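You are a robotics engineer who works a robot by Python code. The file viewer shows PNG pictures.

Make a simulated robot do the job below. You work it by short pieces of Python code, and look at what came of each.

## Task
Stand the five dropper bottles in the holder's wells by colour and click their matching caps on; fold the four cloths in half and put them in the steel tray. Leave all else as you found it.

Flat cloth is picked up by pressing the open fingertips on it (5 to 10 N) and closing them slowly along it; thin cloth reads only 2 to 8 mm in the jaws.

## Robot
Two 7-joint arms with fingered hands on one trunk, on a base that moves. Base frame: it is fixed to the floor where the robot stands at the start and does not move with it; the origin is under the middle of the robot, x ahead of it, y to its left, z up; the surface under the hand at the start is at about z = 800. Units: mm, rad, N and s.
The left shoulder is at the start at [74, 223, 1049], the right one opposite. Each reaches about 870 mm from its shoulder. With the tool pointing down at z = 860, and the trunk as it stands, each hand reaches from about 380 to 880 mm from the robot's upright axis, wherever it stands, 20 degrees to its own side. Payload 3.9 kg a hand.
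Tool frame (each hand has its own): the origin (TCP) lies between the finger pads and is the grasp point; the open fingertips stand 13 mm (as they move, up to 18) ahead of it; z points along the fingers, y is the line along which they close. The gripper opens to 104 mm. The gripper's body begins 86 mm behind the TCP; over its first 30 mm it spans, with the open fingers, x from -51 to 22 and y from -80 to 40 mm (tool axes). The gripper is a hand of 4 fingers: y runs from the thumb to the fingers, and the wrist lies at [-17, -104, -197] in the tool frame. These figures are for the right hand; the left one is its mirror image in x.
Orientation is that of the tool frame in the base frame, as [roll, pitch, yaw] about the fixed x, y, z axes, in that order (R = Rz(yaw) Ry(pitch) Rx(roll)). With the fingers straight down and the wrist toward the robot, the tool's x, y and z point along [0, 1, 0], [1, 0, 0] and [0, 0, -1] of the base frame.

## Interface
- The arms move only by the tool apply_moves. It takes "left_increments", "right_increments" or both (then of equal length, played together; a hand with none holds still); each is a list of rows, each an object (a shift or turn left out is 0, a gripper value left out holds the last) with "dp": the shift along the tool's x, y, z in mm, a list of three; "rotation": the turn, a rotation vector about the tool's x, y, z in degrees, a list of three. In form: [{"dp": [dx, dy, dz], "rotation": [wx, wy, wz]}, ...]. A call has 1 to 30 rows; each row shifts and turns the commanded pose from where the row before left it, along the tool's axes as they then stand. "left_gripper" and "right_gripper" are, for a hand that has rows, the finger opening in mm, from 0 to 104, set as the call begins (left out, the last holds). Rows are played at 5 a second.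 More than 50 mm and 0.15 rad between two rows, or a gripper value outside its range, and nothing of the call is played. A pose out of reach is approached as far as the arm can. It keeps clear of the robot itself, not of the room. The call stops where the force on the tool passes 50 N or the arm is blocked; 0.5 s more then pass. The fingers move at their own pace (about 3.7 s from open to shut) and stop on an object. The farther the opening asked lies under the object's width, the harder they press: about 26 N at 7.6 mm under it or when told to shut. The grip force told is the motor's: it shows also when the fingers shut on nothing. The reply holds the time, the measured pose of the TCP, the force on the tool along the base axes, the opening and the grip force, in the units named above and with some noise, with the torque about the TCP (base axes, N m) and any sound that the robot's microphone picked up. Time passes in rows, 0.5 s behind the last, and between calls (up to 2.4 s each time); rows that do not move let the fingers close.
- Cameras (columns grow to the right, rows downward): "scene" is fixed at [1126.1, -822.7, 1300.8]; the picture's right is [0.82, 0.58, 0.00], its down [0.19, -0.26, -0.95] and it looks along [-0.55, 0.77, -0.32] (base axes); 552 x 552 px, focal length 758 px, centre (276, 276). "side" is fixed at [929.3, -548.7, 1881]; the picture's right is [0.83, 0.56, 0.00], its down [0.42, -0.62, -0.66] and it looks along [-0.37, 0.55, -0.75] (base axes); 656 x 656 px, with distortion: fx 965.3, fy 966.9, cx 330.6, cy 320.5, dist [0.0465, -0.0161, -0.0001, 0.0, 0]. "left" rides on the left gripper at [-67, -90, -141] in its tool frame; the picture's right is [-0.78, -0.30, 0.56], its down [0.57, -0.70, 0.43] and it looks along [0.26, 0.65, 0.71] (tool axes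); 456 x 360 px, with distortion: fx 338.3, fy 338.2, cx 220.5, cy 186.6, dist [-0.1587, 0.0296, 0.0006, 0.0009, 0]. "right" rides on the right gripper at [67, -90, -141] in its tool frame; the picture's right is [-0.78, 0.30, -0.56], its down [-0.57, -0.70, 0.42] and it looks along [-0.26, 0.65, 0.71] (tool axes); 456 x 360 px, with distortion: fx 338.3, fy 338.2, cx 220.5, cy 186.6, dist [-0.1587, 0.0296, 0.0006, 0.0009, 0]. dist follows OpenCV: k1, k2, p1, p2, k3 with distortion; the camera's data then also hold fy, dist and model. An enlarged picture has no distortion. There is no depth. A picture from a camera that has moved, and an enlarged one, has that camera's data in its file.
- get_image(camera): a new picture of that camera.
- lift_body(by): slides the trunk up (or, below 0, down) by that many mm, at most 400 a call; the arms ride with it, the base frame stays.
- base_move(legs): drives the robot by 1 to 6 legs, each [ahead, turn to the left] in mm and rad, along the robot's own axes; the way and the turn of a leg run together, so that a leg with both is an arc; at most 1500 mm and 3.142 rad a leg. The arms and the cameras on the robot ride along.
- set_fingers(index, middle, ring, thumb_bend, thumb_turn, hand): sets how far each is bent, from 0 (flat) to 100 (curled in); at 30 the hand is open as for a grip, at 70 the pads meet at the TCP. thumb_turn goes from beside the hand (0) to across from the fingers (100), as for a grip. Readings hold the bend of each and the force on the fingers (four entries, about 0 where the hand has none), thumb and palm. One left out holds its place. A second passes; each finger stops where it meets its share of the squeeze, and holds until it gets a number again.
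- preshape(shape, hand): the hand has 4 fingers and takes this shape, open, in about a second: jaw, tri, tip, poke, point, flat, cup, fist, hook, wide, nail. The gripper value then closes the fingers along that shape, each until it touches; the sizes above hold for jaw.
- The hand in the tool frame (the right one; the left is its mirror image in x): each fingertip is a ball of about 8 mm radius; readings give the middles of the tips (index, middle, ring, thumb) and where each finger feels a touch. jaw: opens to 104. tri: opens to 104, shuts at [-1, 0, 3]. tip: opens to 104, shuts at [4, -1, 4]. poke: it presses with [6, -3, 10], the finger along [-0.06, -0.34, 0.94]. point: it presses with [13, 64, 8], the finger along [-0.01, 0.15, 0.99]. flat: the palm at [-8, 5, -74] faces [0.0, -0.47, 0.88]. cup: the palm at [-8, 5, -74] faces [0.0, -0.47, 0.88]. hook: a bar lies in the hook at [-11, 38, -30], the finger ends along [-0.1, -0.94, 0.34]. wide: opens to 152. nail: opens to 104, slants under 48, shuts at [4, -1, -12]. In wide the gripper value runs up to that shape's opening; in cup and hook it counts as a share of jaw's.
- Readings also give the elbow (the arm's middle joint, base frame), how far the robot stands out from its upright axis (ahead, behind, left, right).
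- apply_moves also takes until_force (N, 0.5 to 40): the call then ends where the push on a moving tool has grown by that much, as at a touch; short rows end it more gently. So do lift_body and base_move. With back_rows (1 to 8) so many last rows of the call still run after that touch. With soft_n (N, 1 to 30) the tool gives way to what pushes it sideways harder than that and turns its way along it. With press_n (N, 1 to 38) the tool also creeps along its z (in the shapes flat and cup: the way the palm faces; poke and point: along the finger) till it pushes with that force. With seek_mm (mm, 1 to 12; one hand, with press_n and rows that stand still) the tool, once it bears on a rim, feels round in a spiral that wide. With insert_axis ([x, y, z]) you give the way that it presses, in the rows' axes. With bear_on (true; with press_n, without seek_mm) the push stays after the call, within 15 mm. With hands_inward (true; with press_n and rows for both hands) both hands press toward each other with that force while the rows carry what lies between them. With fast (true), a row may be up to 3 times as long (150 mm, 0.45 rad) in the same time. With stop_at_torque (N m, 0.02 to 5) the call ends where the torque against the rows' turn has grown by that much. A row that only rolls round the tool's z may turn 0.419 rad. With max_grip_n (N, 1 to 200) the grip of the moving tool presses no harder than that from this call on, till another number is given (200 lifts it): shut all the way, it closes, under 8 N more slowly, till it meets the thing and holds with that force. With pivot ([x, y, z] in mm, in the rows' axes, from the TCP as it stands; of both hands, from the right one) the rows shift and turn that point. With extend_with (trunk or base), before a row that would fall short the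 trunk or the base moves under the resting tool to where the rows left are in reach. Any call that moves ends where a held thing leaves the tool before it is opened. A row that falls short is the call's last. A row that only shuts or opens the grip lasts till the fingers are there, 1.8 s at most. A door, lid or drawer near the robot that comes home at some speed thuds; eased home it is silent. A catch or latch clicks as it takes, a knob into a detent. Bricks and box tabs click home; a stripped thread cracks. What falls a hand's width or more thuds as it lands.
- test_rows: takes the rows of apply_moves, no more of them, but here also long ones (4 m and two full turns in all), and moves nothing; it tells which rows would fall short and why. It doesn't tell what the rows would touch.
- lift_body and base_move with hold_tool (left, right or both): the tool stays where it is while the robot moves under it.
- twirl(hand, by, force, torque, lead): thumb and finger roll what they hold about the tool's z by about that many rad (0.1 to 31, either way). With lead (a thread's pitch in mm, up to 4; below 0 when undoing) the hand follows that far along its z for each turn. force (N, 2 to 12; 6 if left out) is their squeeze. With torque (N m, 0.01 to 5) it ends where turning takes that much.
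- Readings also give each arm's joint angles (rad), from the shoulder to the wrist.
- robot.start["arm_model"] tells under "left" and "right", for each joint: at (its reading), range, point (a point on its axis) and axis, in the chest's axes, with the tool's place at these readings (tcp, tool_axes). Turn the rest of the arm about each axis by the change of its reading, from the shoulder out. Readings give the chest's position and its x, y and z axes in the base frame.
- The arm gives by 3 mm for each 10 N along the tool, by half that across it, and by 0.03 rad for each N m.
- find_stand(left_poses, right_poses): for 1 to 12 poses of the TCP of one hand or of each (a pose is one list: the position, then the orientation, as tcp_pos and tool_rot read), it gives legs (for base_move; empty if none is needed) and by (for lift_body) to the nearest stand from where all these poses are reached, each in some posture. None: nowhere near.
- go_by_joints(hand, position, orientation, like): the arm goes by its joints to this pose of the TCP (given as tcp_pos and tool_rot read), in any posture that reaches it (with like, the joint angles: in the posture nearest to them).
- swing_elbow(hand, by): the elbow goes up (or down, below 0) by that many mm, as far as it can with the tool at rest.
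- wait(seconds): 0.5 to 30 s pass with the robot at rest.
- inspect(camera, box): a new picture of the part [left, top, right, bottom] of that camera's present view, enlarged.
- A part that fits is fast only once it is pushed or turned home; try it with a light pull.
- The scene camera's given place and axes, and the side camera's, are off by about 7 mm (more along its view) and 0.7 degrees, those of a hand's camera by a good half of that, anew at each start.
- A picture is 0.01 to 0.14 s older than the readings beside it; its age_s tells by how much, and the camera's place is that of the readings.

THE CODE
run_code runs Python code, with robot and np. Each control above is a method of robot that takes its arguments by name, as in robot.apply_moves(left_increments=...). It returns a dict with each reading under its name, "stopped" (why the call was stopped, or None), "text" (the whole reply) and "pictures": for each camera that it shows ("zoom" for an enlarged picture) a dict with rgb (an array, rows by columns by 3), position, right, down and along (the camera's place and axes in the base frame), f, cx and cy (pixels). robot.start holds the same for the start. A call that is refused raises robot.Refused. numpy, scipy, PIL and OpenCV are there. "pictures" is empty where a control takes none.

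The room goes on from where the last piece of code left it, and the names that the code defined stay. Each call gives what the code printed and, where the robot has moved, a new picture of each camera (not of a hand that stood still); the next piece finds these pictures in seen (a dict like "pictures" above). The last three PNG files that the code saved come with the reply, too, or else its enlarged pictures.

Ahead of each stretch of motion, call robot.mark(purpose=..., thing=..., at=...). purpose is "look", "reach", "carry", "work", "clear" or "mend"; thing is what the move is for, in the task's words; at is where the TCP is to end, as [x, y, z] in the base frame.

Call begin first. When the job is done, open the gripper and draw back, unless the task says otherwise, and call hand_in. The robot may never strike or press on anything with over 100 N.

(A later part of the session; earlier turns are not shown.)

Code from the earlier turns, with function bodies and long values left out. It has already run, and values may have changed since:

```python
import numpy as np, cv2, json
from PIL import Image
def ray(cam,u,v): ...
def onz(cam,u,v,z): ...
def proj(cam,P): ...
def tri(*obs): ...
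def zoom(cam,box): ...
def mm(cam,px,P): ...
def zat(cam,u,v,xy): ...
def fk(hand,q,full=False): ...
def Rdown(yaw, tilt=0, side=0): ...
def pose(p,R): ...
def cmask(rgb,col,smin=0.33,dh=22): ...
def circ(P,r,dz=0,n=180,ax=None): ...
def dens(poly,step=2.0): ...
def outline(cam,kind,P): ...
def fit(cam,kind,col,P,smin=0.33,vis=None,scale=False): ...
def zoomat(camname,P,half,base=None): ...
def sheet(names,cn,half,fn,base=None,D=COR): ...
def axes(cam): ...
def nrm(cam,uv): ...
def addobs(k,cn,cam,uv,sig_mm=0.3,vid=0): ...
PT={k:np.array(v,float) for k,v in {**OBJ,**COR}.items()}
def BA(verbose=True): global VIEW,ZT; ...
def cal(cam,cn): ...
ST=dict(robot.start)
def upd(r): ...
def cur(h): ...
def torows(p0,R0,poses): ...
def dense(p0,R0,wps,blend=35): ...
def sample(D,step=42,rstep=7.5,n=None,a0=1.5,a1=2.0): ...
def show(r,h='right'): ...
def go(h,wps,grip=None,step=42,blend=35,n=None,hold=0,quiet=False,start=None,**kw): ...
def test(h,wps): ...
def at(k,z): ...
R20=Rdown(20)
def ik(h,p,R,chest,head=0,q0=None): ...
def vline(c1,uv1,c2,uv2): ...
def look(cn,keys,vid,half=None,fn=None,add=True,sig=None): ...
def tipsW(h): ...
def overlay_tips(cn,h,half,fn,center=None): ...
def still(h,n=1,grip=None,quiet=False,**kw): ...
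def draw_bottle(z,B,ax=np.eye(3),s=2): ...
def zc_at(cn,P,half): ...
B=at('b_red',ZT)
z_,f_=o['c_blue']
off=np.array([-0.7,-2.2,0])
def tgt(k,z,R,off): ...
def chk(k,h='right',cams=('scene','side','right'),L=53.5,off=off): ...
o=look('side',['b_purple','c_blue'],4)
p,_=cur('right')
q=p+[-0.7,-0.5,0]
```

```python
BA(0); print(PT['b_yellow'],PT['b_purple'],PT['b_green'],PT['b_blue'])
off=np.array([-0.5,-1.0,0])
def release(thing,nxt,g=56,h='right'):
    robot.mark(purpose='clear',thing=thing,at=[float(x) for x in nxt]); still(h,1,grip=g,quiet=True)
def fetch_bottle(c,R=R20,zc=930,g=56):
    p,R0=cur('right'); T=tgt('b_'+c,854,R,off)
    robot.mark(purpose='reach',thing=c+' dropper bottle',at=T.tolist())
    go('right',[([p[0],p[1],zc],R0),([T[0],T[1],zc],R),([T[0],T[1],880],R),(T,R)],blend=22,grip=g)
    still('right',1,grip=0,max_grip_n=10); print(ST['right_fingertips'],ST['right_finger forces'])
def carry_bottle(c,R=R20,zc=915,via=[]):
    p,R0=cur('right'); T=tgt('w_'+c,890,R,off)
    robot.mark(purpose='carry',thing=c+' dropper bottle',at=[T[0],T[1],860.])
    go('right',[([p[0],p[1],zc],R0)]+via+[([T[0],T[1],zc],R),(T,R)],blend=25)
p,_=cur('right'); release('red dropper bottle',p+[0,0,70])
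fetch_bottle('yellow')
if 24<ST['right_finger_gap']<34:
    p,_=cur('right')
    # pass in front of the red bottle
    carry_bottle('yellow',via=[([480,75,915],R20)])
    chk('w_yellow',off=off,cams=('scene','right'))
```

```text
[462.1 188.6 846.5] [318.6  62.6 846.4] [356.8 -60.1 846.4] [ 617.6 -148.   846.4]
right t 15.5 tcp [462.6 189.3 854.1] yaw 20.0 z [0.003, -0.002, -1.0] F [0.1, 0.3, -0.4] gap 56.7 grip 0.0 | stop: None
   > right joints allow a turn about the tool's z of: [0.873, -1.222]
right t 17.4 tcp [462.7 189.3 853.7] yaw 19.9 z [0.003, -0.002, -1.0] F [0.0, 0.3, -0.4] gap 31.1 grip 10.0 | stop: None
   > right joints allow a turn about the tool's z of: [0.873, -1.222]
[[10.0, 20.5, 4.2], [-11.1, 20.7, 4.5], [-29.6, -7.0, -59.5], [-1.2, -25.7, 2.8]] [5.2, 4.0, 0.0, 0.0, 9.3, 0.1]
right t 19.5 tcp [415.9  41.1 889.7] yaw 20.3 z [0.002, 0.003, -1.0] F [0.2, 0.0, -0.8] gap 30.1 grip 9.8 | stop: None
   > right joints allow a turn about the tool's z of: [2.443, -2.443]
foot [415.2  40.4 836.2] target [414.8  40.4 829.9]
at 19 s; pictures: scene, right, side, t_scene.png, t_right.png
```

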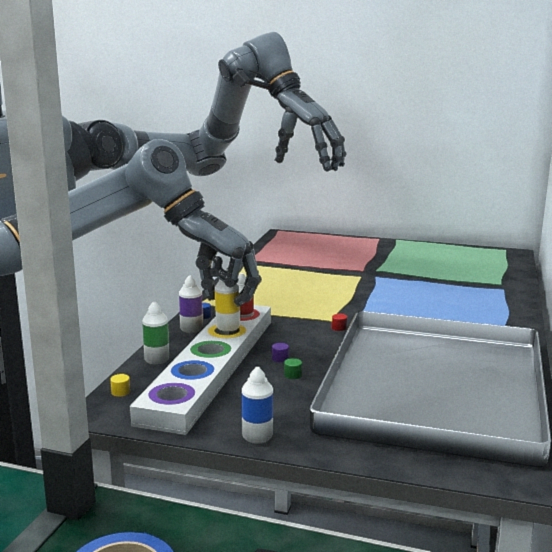

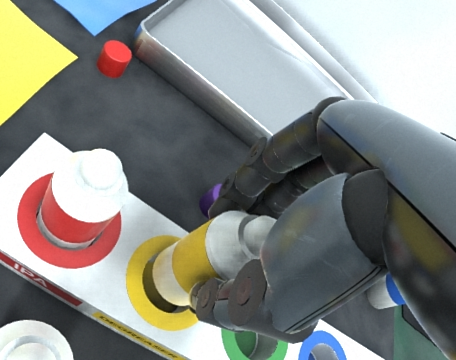

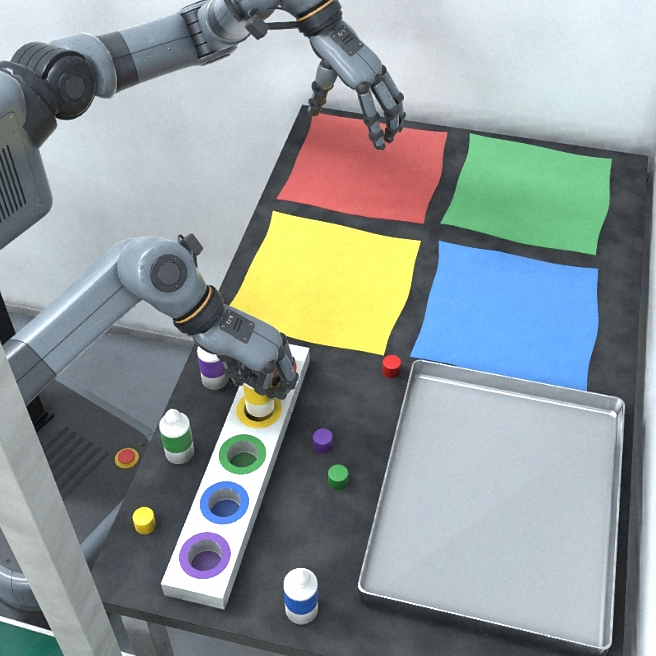

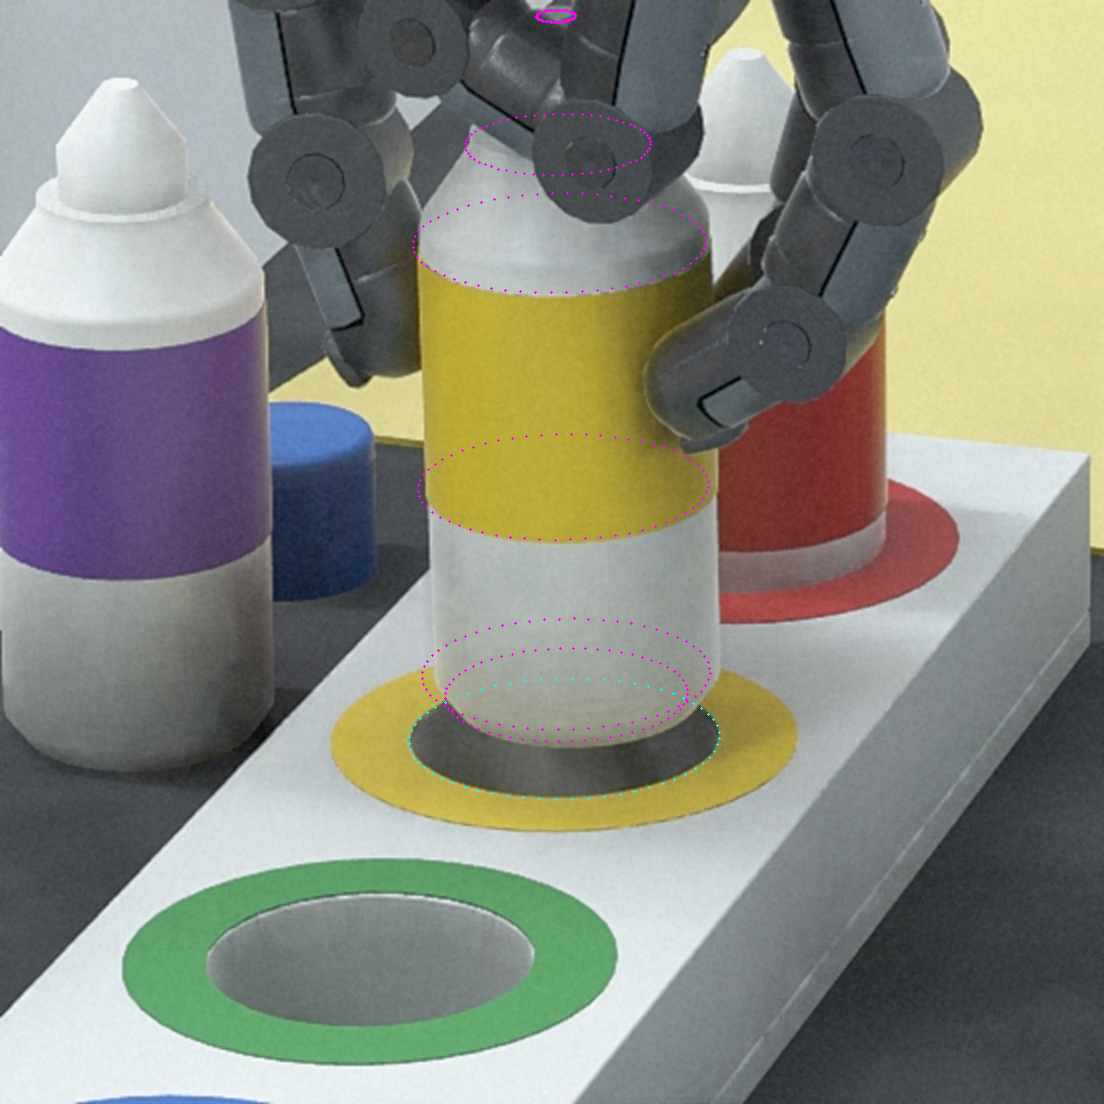

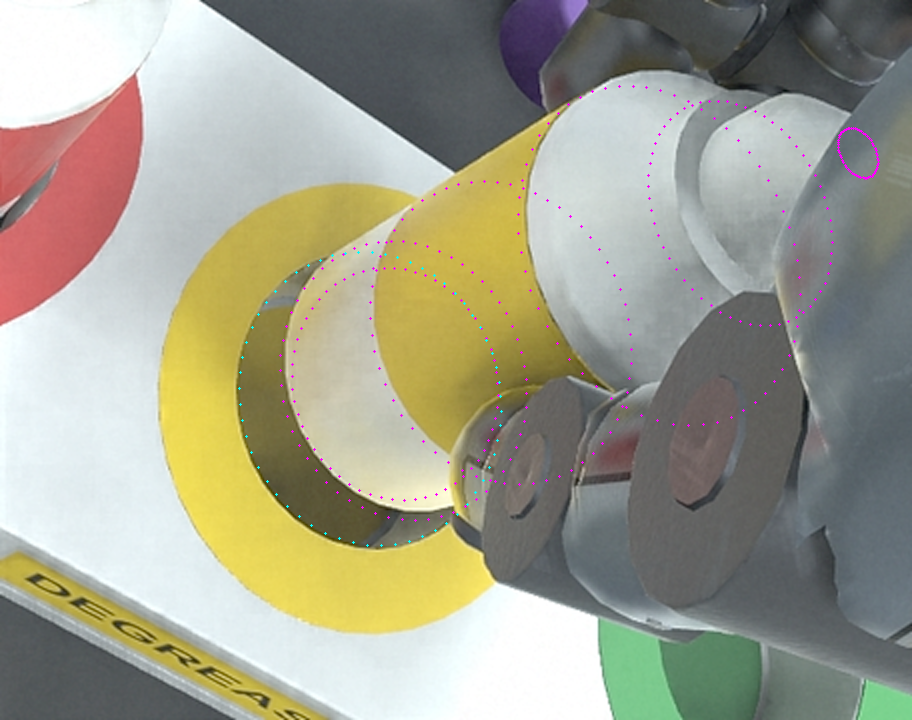

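```python
def lower_bottle(d):
    p,R=cur('right'); q=p+[d[0],d[1],0]
    r=go('right',[([q[0],q[1],882],R20),([q[0],q[1],855],R20)],step=6,blend=3,until_force=3.5)
    return cur('right')[0][2]<863
if lower_bottle([-1.1,-0.8]):
    off=np.array([-0.5,0.0,0])
    p,_=cur('right'); release('yellow dropper bottle',p+[0,0,70])
    fetch_bottle('green')
    if 24<ST['right_finger_gap']<34:
        carry_bottle('green',zc=905)
        chk('w_green',off=off,cams=('scene','right'))
```

```text
right t 21.8 tcp [414.9  40.5 860. ] yaw 19.8 z [-0.001, 0.002, -1.0] F [0.2, 0.0, 0.6] gap 30.1 grip 10.3 | stop: stopped in row 8 (right hand): the force on the tool changed by as much as was asked; the commanded pose now lies on the row's line, as far along as the tool got
   > right joints allow a turn about the tool's z of: [2.443, -2.443]
   > stopped in row 8 (right hand): the force on the tool changed by as much as was asked; the commanded pose now lies on the row's line, as far along as the tool got
right t 25.5 tcp [356.8 -60.3 854. ] yaw 20.3 z [-0.003, -0.001, -1.0] F [0.3, 0.1, 0.0] gap 55.3 grip 0.0 | stop: None
   > right joints allow a turn about the tool's z of: [1.92, -4.014]
right t 27.4 tcp [356.8 -60.3 854.3] yaw 20.3 z [-0.003, -0.001, -1.0] F [0.2, 0.0, 0.1] gap 30.8 grip 7.5 | stop: None
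   > right joints allow a turn about the tool's z of: [1.92, -4.014]
[[9.2, 23.0, 4.3], [-10.4, 21.8, 4.4], [-29.8, -7.4, -58.9], [0.2, -24.7, 2.8]] [3.1, 3.8, 0.0, 0.0, 7.0, 0.0]
right t 28.9 tcp [439.7 -28.6 889.8] yaw 19.8 z [0.001, 0.002, -1.0] F [0.2, -0.1, -0.6] gap 28.7 grip 10.3 | stop: None
   > right joints allow a turn about the tool's z of: [2.618, -2.443]
foot [439.9 -28.9 836.3] target [440.1 -29.  829.8]
at 29 s; pictures: scene, right, side, t_scene.png, t_right.png
```

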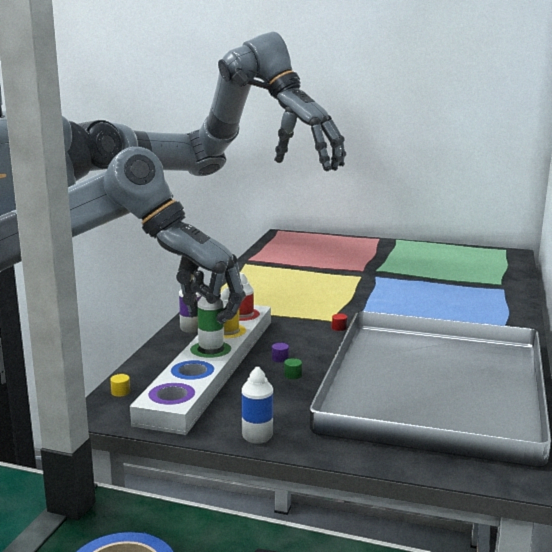

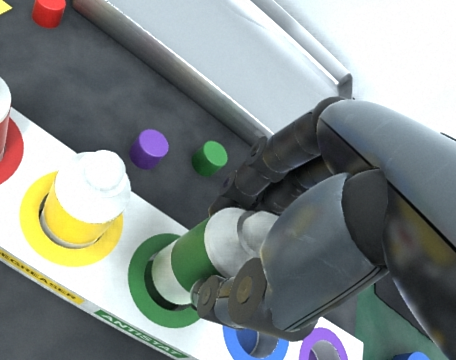

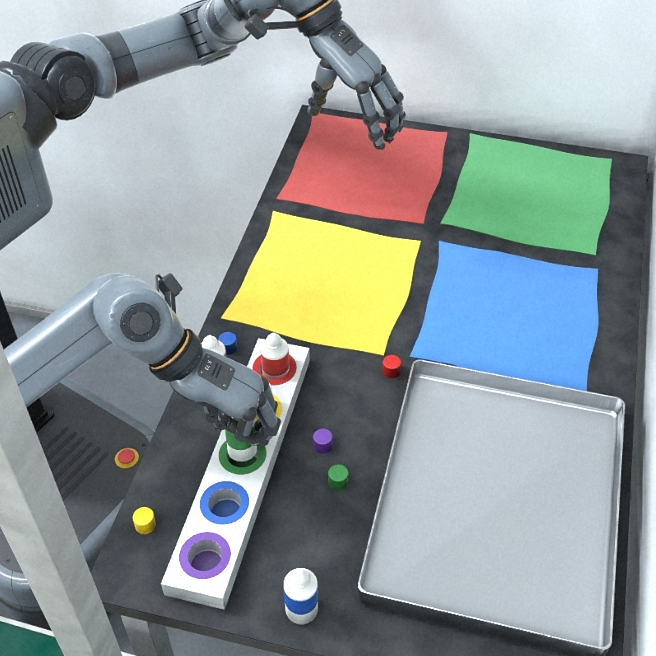

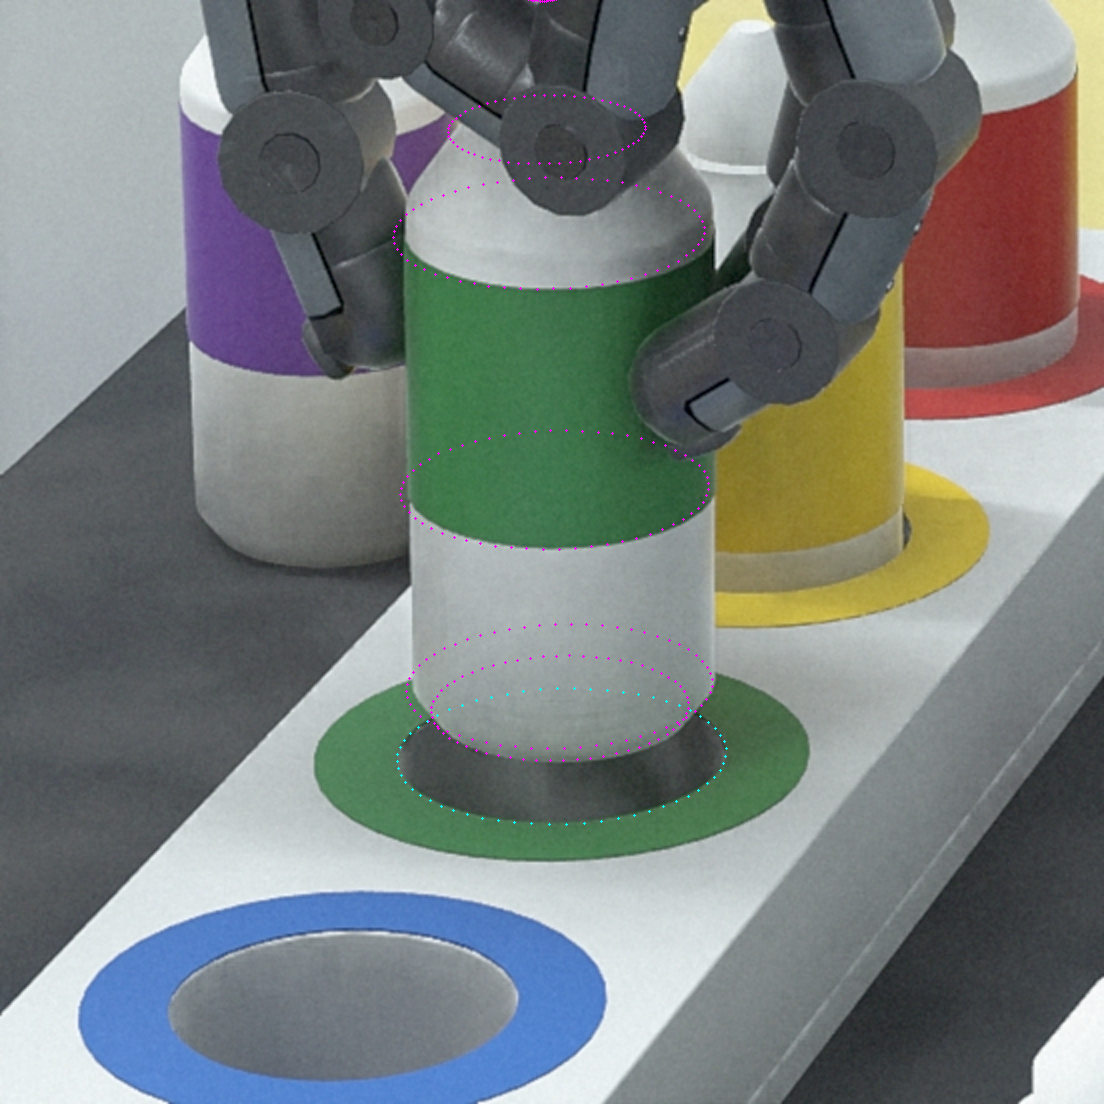

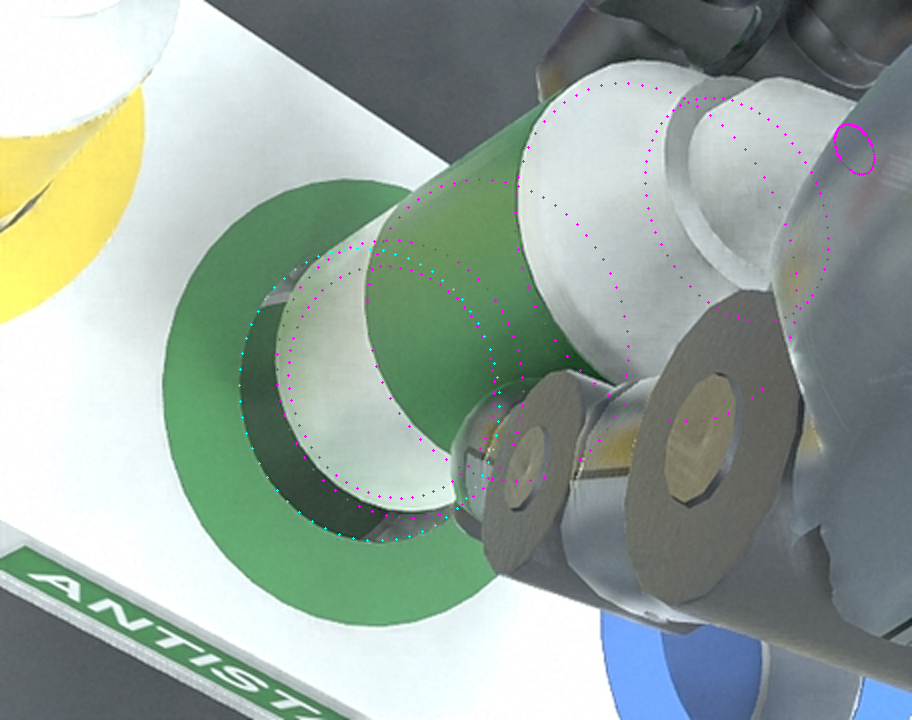

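```python
o2=look('right',['c_purple','c_green','c_red'],4)
if lower_bottle([-0.1,-0.2]):
    p,_=cur('right'); release('green dropper bottle',p+[0,0,70])
    fetch_bottle('blue')
    if 24<ST['right_finger_gap']<34:
        carry_bottle('blue',zc=905)
        chk('w_blue',off=off,cams=('scene','right'))
```

```text
c_purple right 0.89 shift on plane [0.7 0.5]
c_green right 0.9 shift on plane [1.1 0.2]
c_red right 0.68 shift on plane [0.4 2. ]
right t 31.1 tcp [439.  -28.  860.2] yaw 20.3 z [0.001, 0.001, -1.0] F [-0.1, 0.4, 0.7] gap 29.0 grip 9.3 | stop: stopped in row 8 (right hand): the force on the tool changed by as much as was asked; the commanded pose now lies on the row's line, as far along as the tool got
   > right joints allow a turn about the tool's z of: [2.618, -2.443]
   > stopped in row 8 (right hand): the force on the tool changed by as much as was asked; the commanded pose now lies on the row's line, as far along as the tool got
right t 35.3 tcp [ 617.5 -149.4  854.8] yaw 19.8 z [0.002, -0.007, -1.0] F [0.3, 0.1, 0.0] gap 56.0 grip 0.1 | stop: None
   > right joints allow a turn about the tool's z of: [1.396, -0.524]
right t 37.2 tcp [ 617.6 -149.1  854.4] yaw 19.8 z [0.002, -0.007, -1.0] F [0.0, 0.1, 0.1] gap 30.1 grip 10.0 | stop: None
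   > right joints allow a turn about the tool's z of: [1.396, -0.524]
[[8.7, 22.4, 3.6], [-10.6, 21.8, 4.1], [-29.6, -6.5, -58.8], [0.6, -26.5, 3.3]] [3.9, 5.0, 0.0, 0.0, 8.9, 0.0]
right t 39.0 tcp [464.8 -97.6 890.3] yaw 20.1 z [0.001, 0.002, -1.0] F [0.2, -0.1, -0.9] gap 30.1 grip 10.4 | stop: None
   > right joints allow a turn about the tool's z of: [2.618, -2.269]
foot [465.  -97.9 836.8] target [465.4 -98.4 829.9]
at 39 s; pictures: scene, right, side, look_right.png, t_scene.png, t_right.png
```

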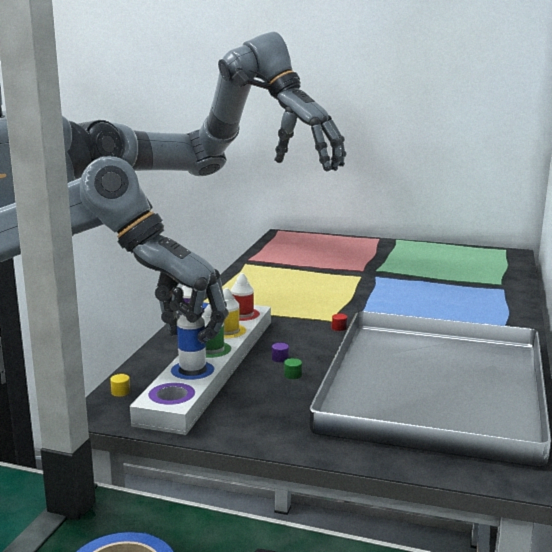

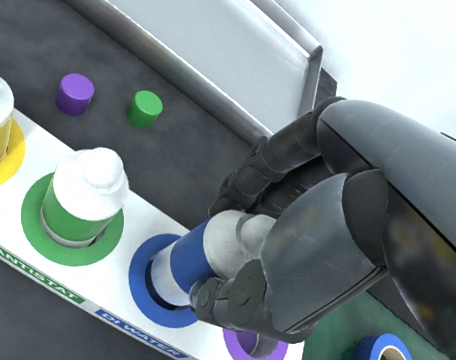

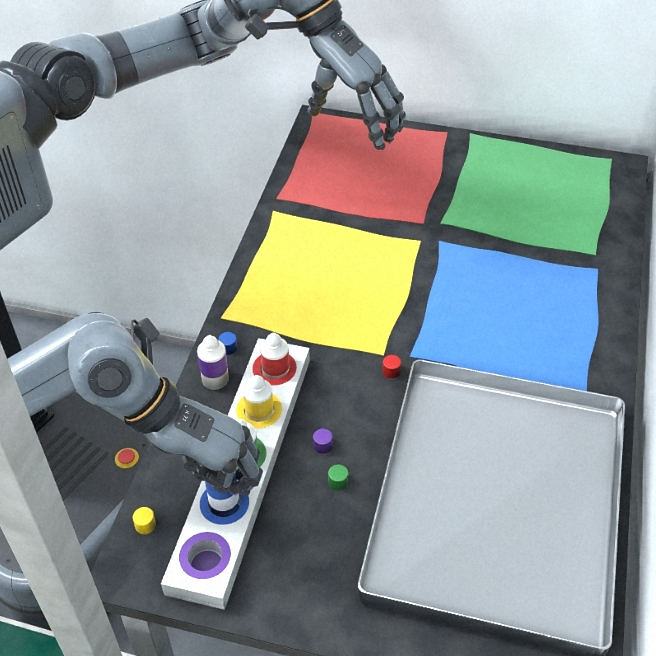

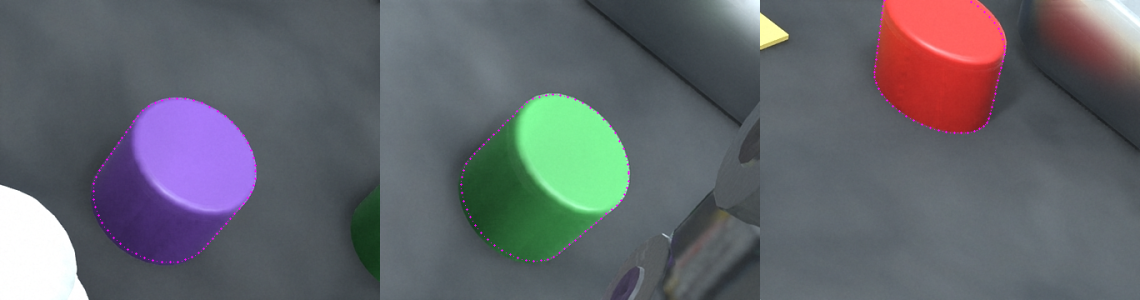

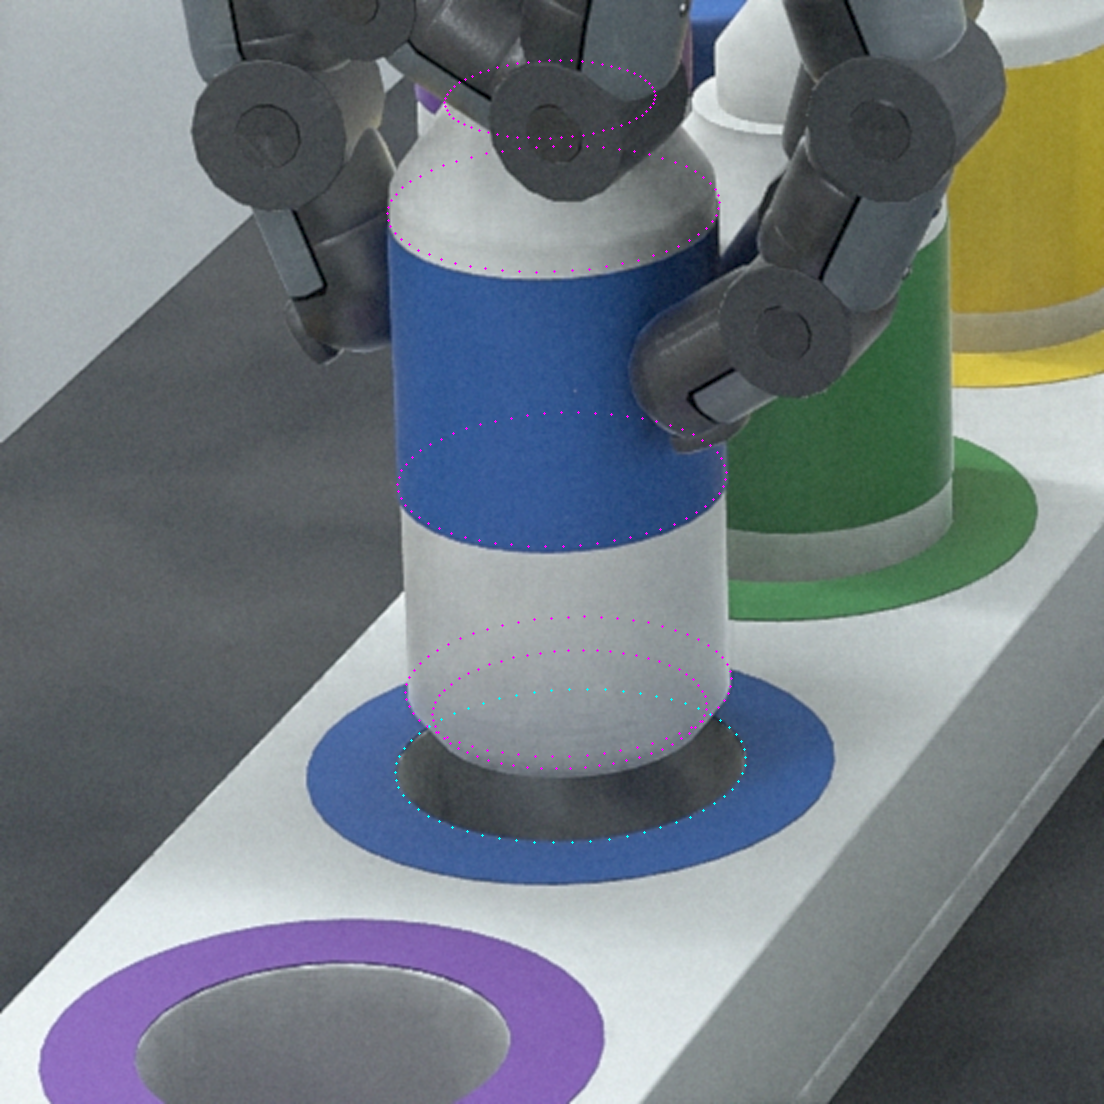

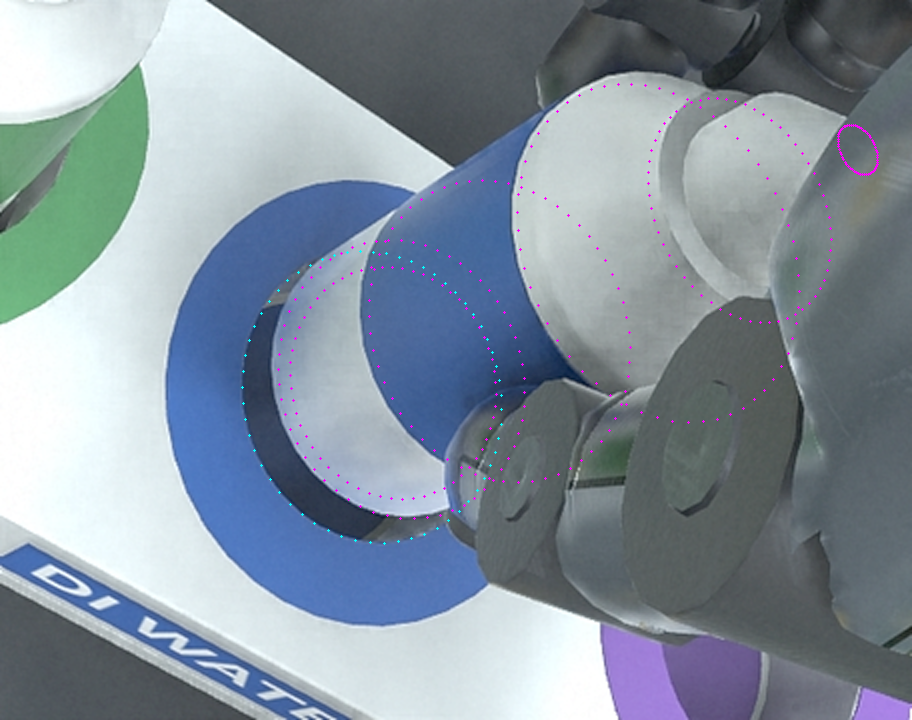

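```python
TH=np.radians(20); U=np.array([np.cos(TH),np.sin(TH),0]); V=np.array([-np.sin(TH),np.cos(TH),0])
def uvz(u,v,z): return u*U+v*V+np.array([0,0,z])
def touv(p): p=np.array(p); return np.array([p[...,:2]@U[:2],p[...,:2]@V[:2]]).T
o=look('side',['c_blue','b_purple'],5); BA(0); print(PT['b_purple'],PT['c_blue'])
if lower_bottle([0.5,-1.0]):
    p,_=cur('right'); release('blue dropper bottle',p+[0,0,70],g=53)
    fetch_bottle('purple',R=Rdown(11),g=53)
    if 24<ST['right_finger_gap']<34:
        carry_bottle('purple',zc=912,via=[(uvz(325,-300,912),R20)])
        chk('w_purple',off=off,cams=('scene','right'))
```

```text
c_blue side 0.59 shift on plane [0.1 0. ]
b_purple side 0.79 shift on plane [0.  0.1]
[318.6  62.7 846.5] [296.  121.  821.2]
right t 41.3 tcp [465.4 -98.5 860.4] yaw 20.2 z [0.001, 0.002, -1.0] F [-0.3, 0.2, 0.5] gap 29.7 grip 10.2 | stop: stopped in row 8 (right hand): the force on the tool changed by as much as was asked; the commanded pose now lies on the row's line, as far along as the tool got
   > right joints allow a turn about the tool's z of: [2.793, -2.269]
   > stopped in row 8 (right hand): the force on the tool changed by as much as was asked; the commanded pose now lies on the row's line, as far along as the tool got
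right t 45.2 tcp [319.1  63.8 853.7] yaw 10.9 z [-0.001, -0.002, -1.0] F [0.2, 0.2, 0.0] gap 52.1 grip 0.1 | stop: None
   > right joints allow a turn about the tool's z of: [1.571, -4.189]
right t 47.1 tcp [319.3  63.6 853.9] yaw 10.8 z [-0.001, -0.002, -1.0] F [-0.1, 0.3, 0.2] gap 30.4 grip 8.1 | stop: None
   > right joints allow a turn about the tool's z of: [1.571, -4.189]
[[9.3, 20.5, 4.0], [-11.2, 21.1, 4.0], [-29.5, -6.4, -58.4], [-0.4, -25.3, 2.6]] [2.0, 4.6, 0.0, 0.2, 6.7, 0.0]
right t 49.8 tcp [ 490.  -167.5  889.9] yaw 19.9 z [0.002, -0.001, -1.0] F [0.3, 0.2, -0.5] gap 30.1 grip 8.8 | stop: None
   > right joints allow a turn about the tool's z of: [2.618, -1.92]
foot [ 490.3 -168.   836.4] target [ 490.7 -167.8  830. ]
at 50 s; pictures: scene, right, side, look_side.png, t_scene.png, t_right.png
```

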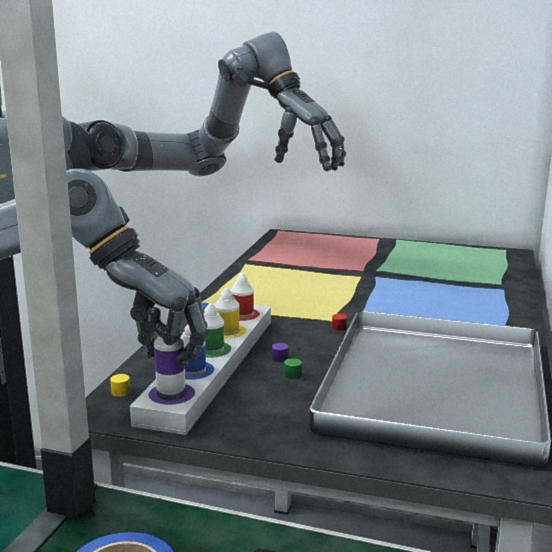

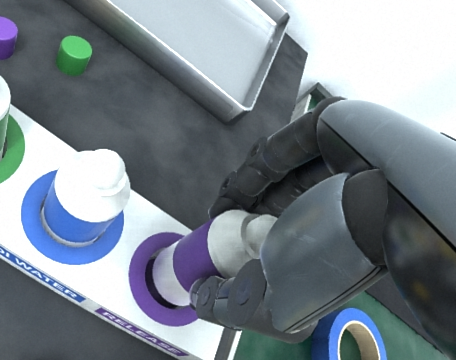

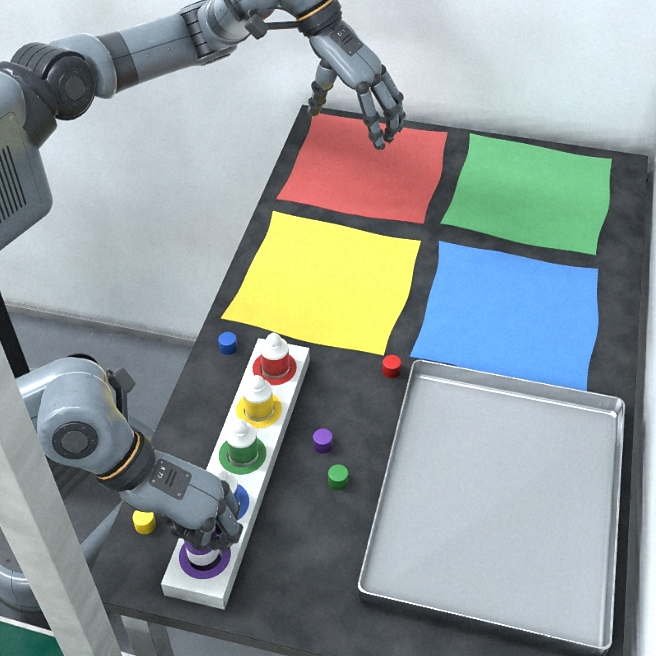

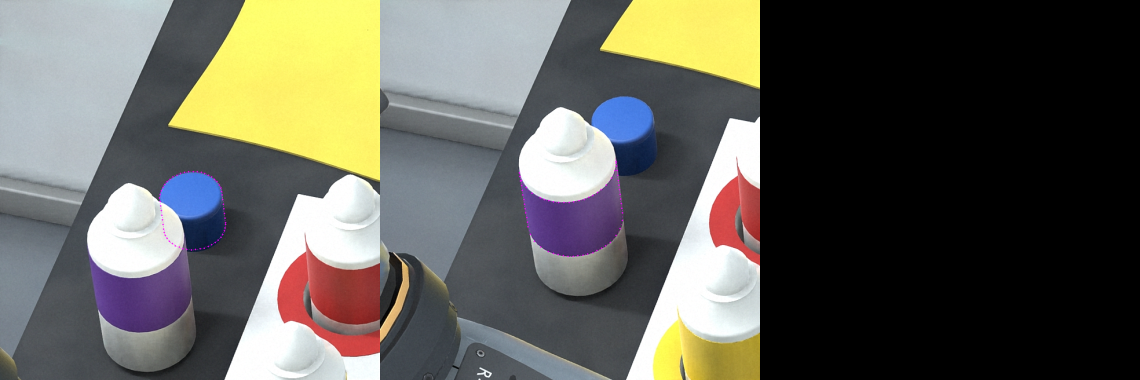

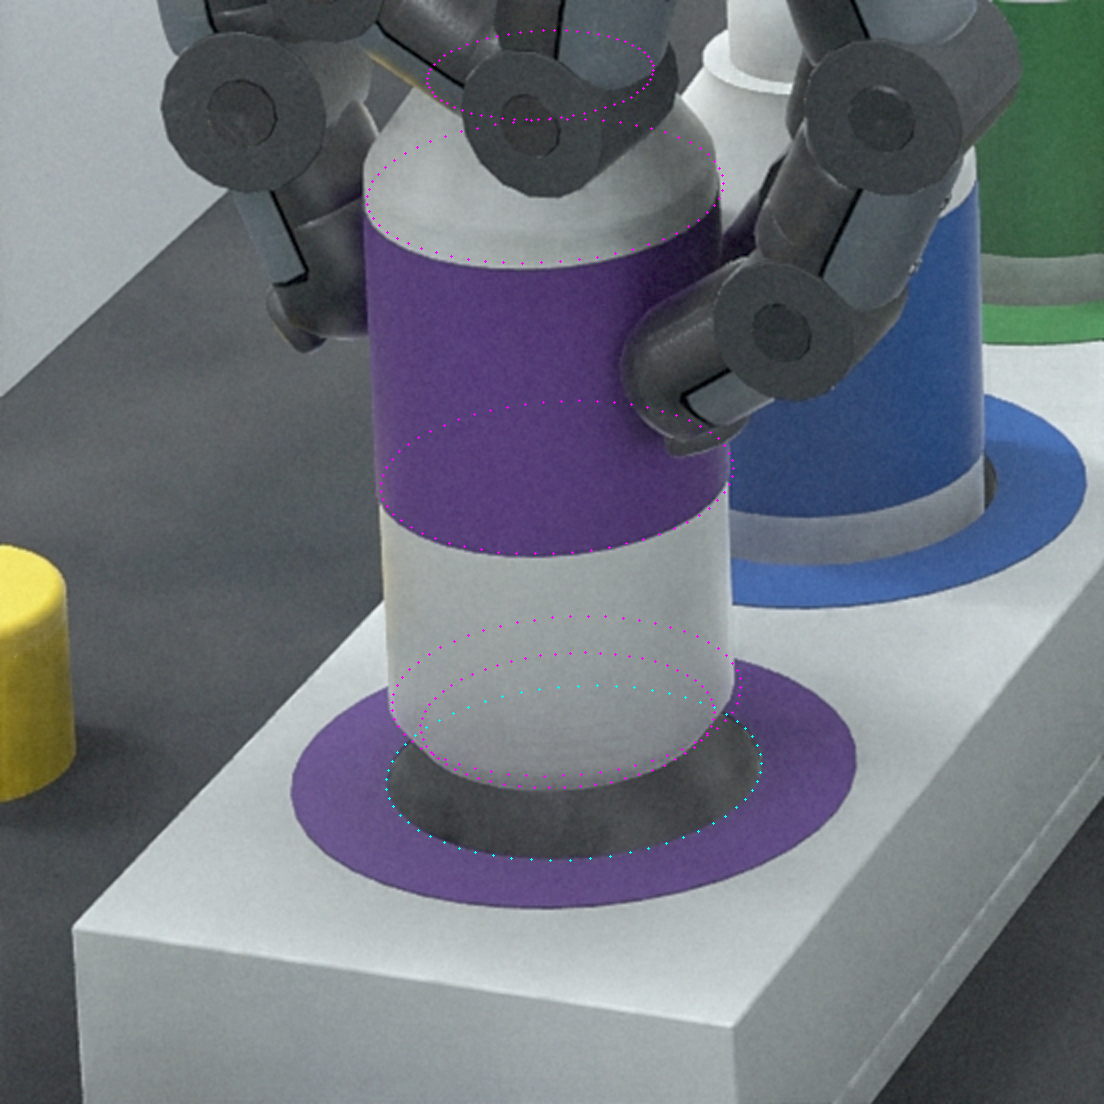

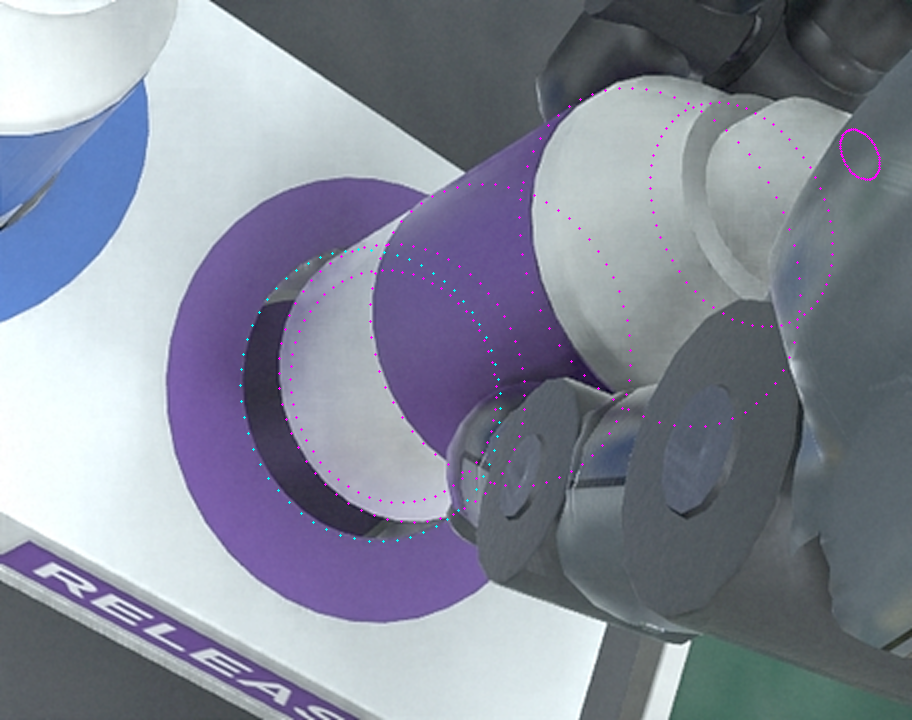

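```python
ok=lower_bottle([1.1,0.3]); print(ok)
o=look('side',['c_blue','c_red','c_green','c_purple'],6); o=look('scene',['c_yellow','c_red','c_purple','c_green'],6); BA(0)
for k in PT:
    if k.startswith('c_'): print(k,PT[k],touv(PT[k]))
W1=cal(zoom('side',[0,230,300,530]),'side')
```

```text
right t 52.2 tcp [ 491.1 -166.3  859.2] yaw 19.9 z [0.004, -0.001, -1.0] F [0.3, 0.2, 1.1] gap 30.1 grip 9.7 | stop: stopped in row 8 (right hand): the force on the tool changed by as much as was asked; the commanded pose now lies on the row's line, as far along as the tool got
   > right joints allow a turn about the tool's z of: [2.618, -1.92]
   > stopped in row 8 (right hand): the force on the tool changed by as much as was asked; the commanded pose now lies on the row's line, as far along as the tool got
True
c_blue side 0.68 shift on plane [ 0.9 -1. ]
c_red side 0.78 shift on plane [-0.1  0.2]
c_green side 0.99 shift on plane [-0.1 -0.1]
c_purple side 1.0 shift on plane [-0.  -0.3]
c_yellow scene 0.71 shift on plane [-0.8  0.7]
c_red scene 0.67 shift on plane [ 0.6 -1.4]
c_purple scene 0.73 shift on plane [-0.8  0.3]
c_green scene 0.74 shift on plane [-0.4  0.2]
c_yellow [ 390.  -166.2  821.8] [ 309.6 -289.5]
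c_green [555.7  21.6 821.8] [ 529.6 -169.8]
c_red [516.4 217.1 821.7] [559.5  27.4]
c_blue [296.  121.  821.2] [319.5  12.5]
c_purple [507.3  57.2 821.8] [ 496.3 -119.8]
at 52 s; pictures: scene, right, side, look_side.png, look_scene.png
```

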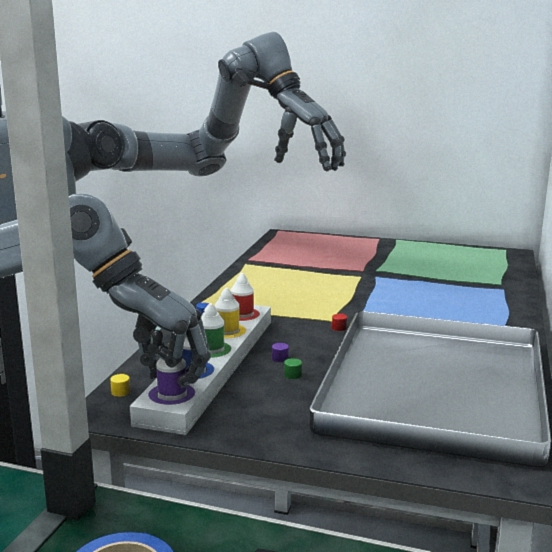

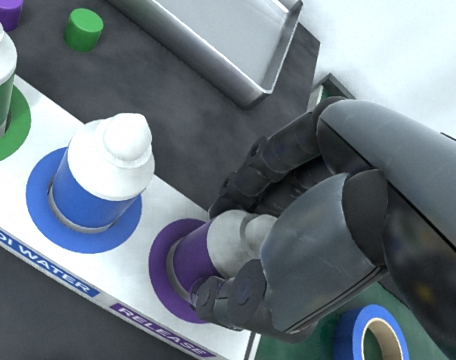

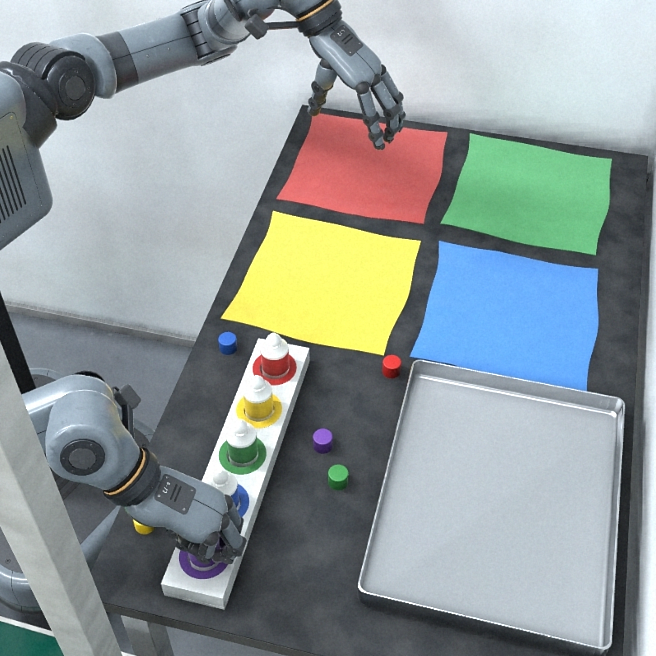

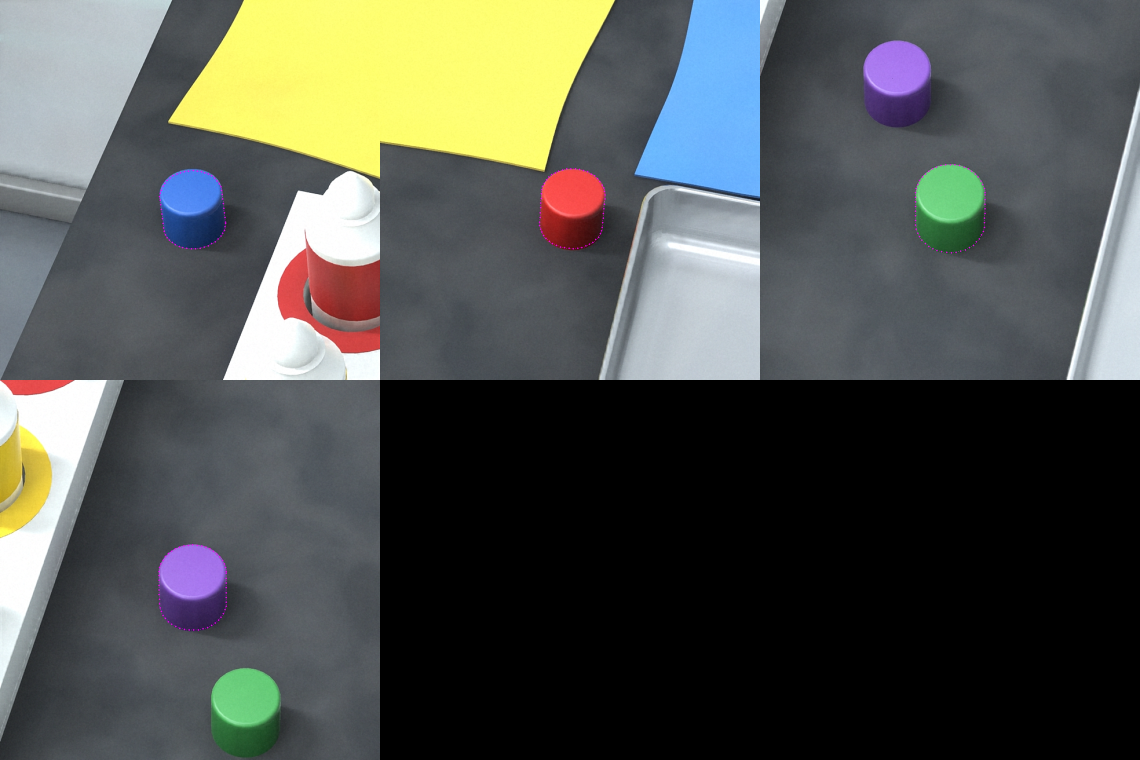

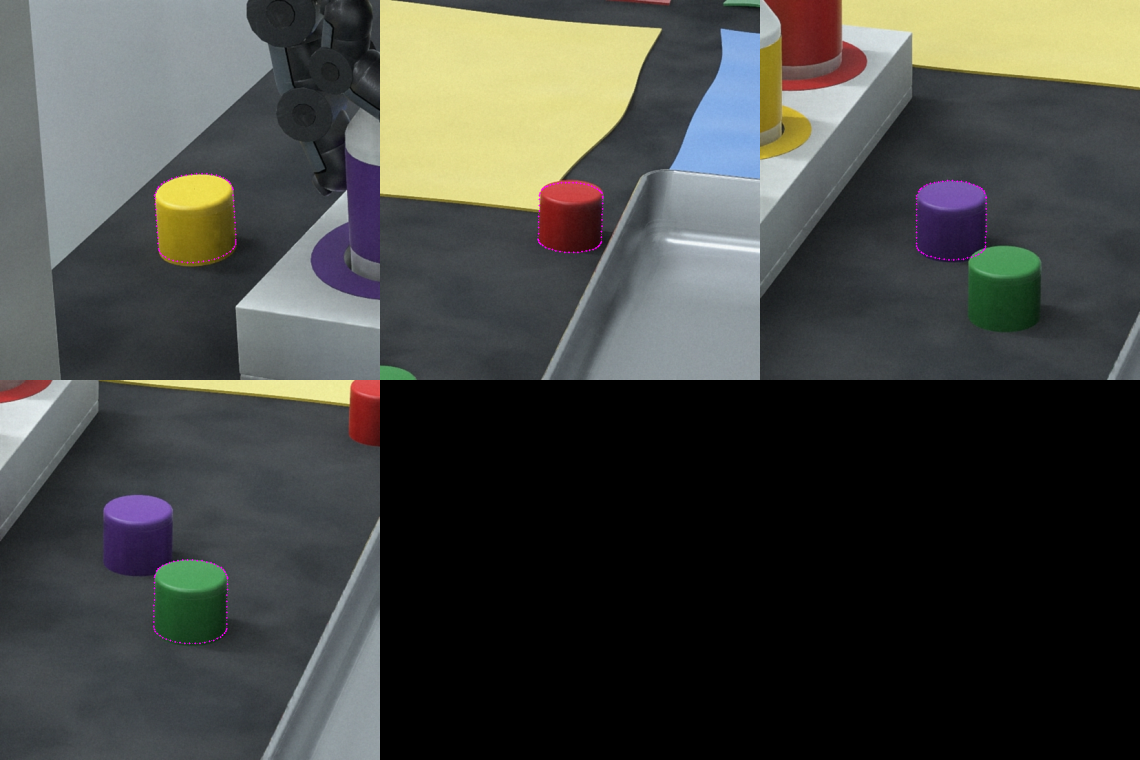

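```python
PT['c_blue']=np.array([296.6,120.2,821.8])
offc=np.array([-0.7,-0.7,0])
def fetch_cap(c,R=R20,zc=930,g=48,h='right',via=[],zg=817,of=None):
    p,R0=cur(h); T=tgt('c_'+c,zg,R,offc if of is None else of)
    robot.mark(purpose='reach',thing=c+' cap',at=T.tolist())
    go(h,[([p[0],p[1],zc],R0)]+via+[([T[0],T[1],zc],R),([T[0],T[1],850],R),(T,R)],blend=25,grip=g)
p,_=cur('right'); release('purple dropper bottle',p+[0,0,70],g=52)
fetch_cap('yellow',zc=925)
overlay_tips('scene','right',46,'t1.png'); o2=look('right',['c_yellow'],5,add=False)
```

```text
right t 55.6 tcp [ 389.9 -166.2  817.6] yaw 19.9 z [-0.007, 0.003, -1.0] F [-0.6, -0.2, 0.7] gap 46.9 grip 0.0 | stop: None
   > right joints allow a turn about the tool's z of: [2.094, -3.665]
c_yellow right 0.74 shift on plane [-0.8  0.2]
at 56 s; pictures: scene, right, side, t1.png, look_right.png
```

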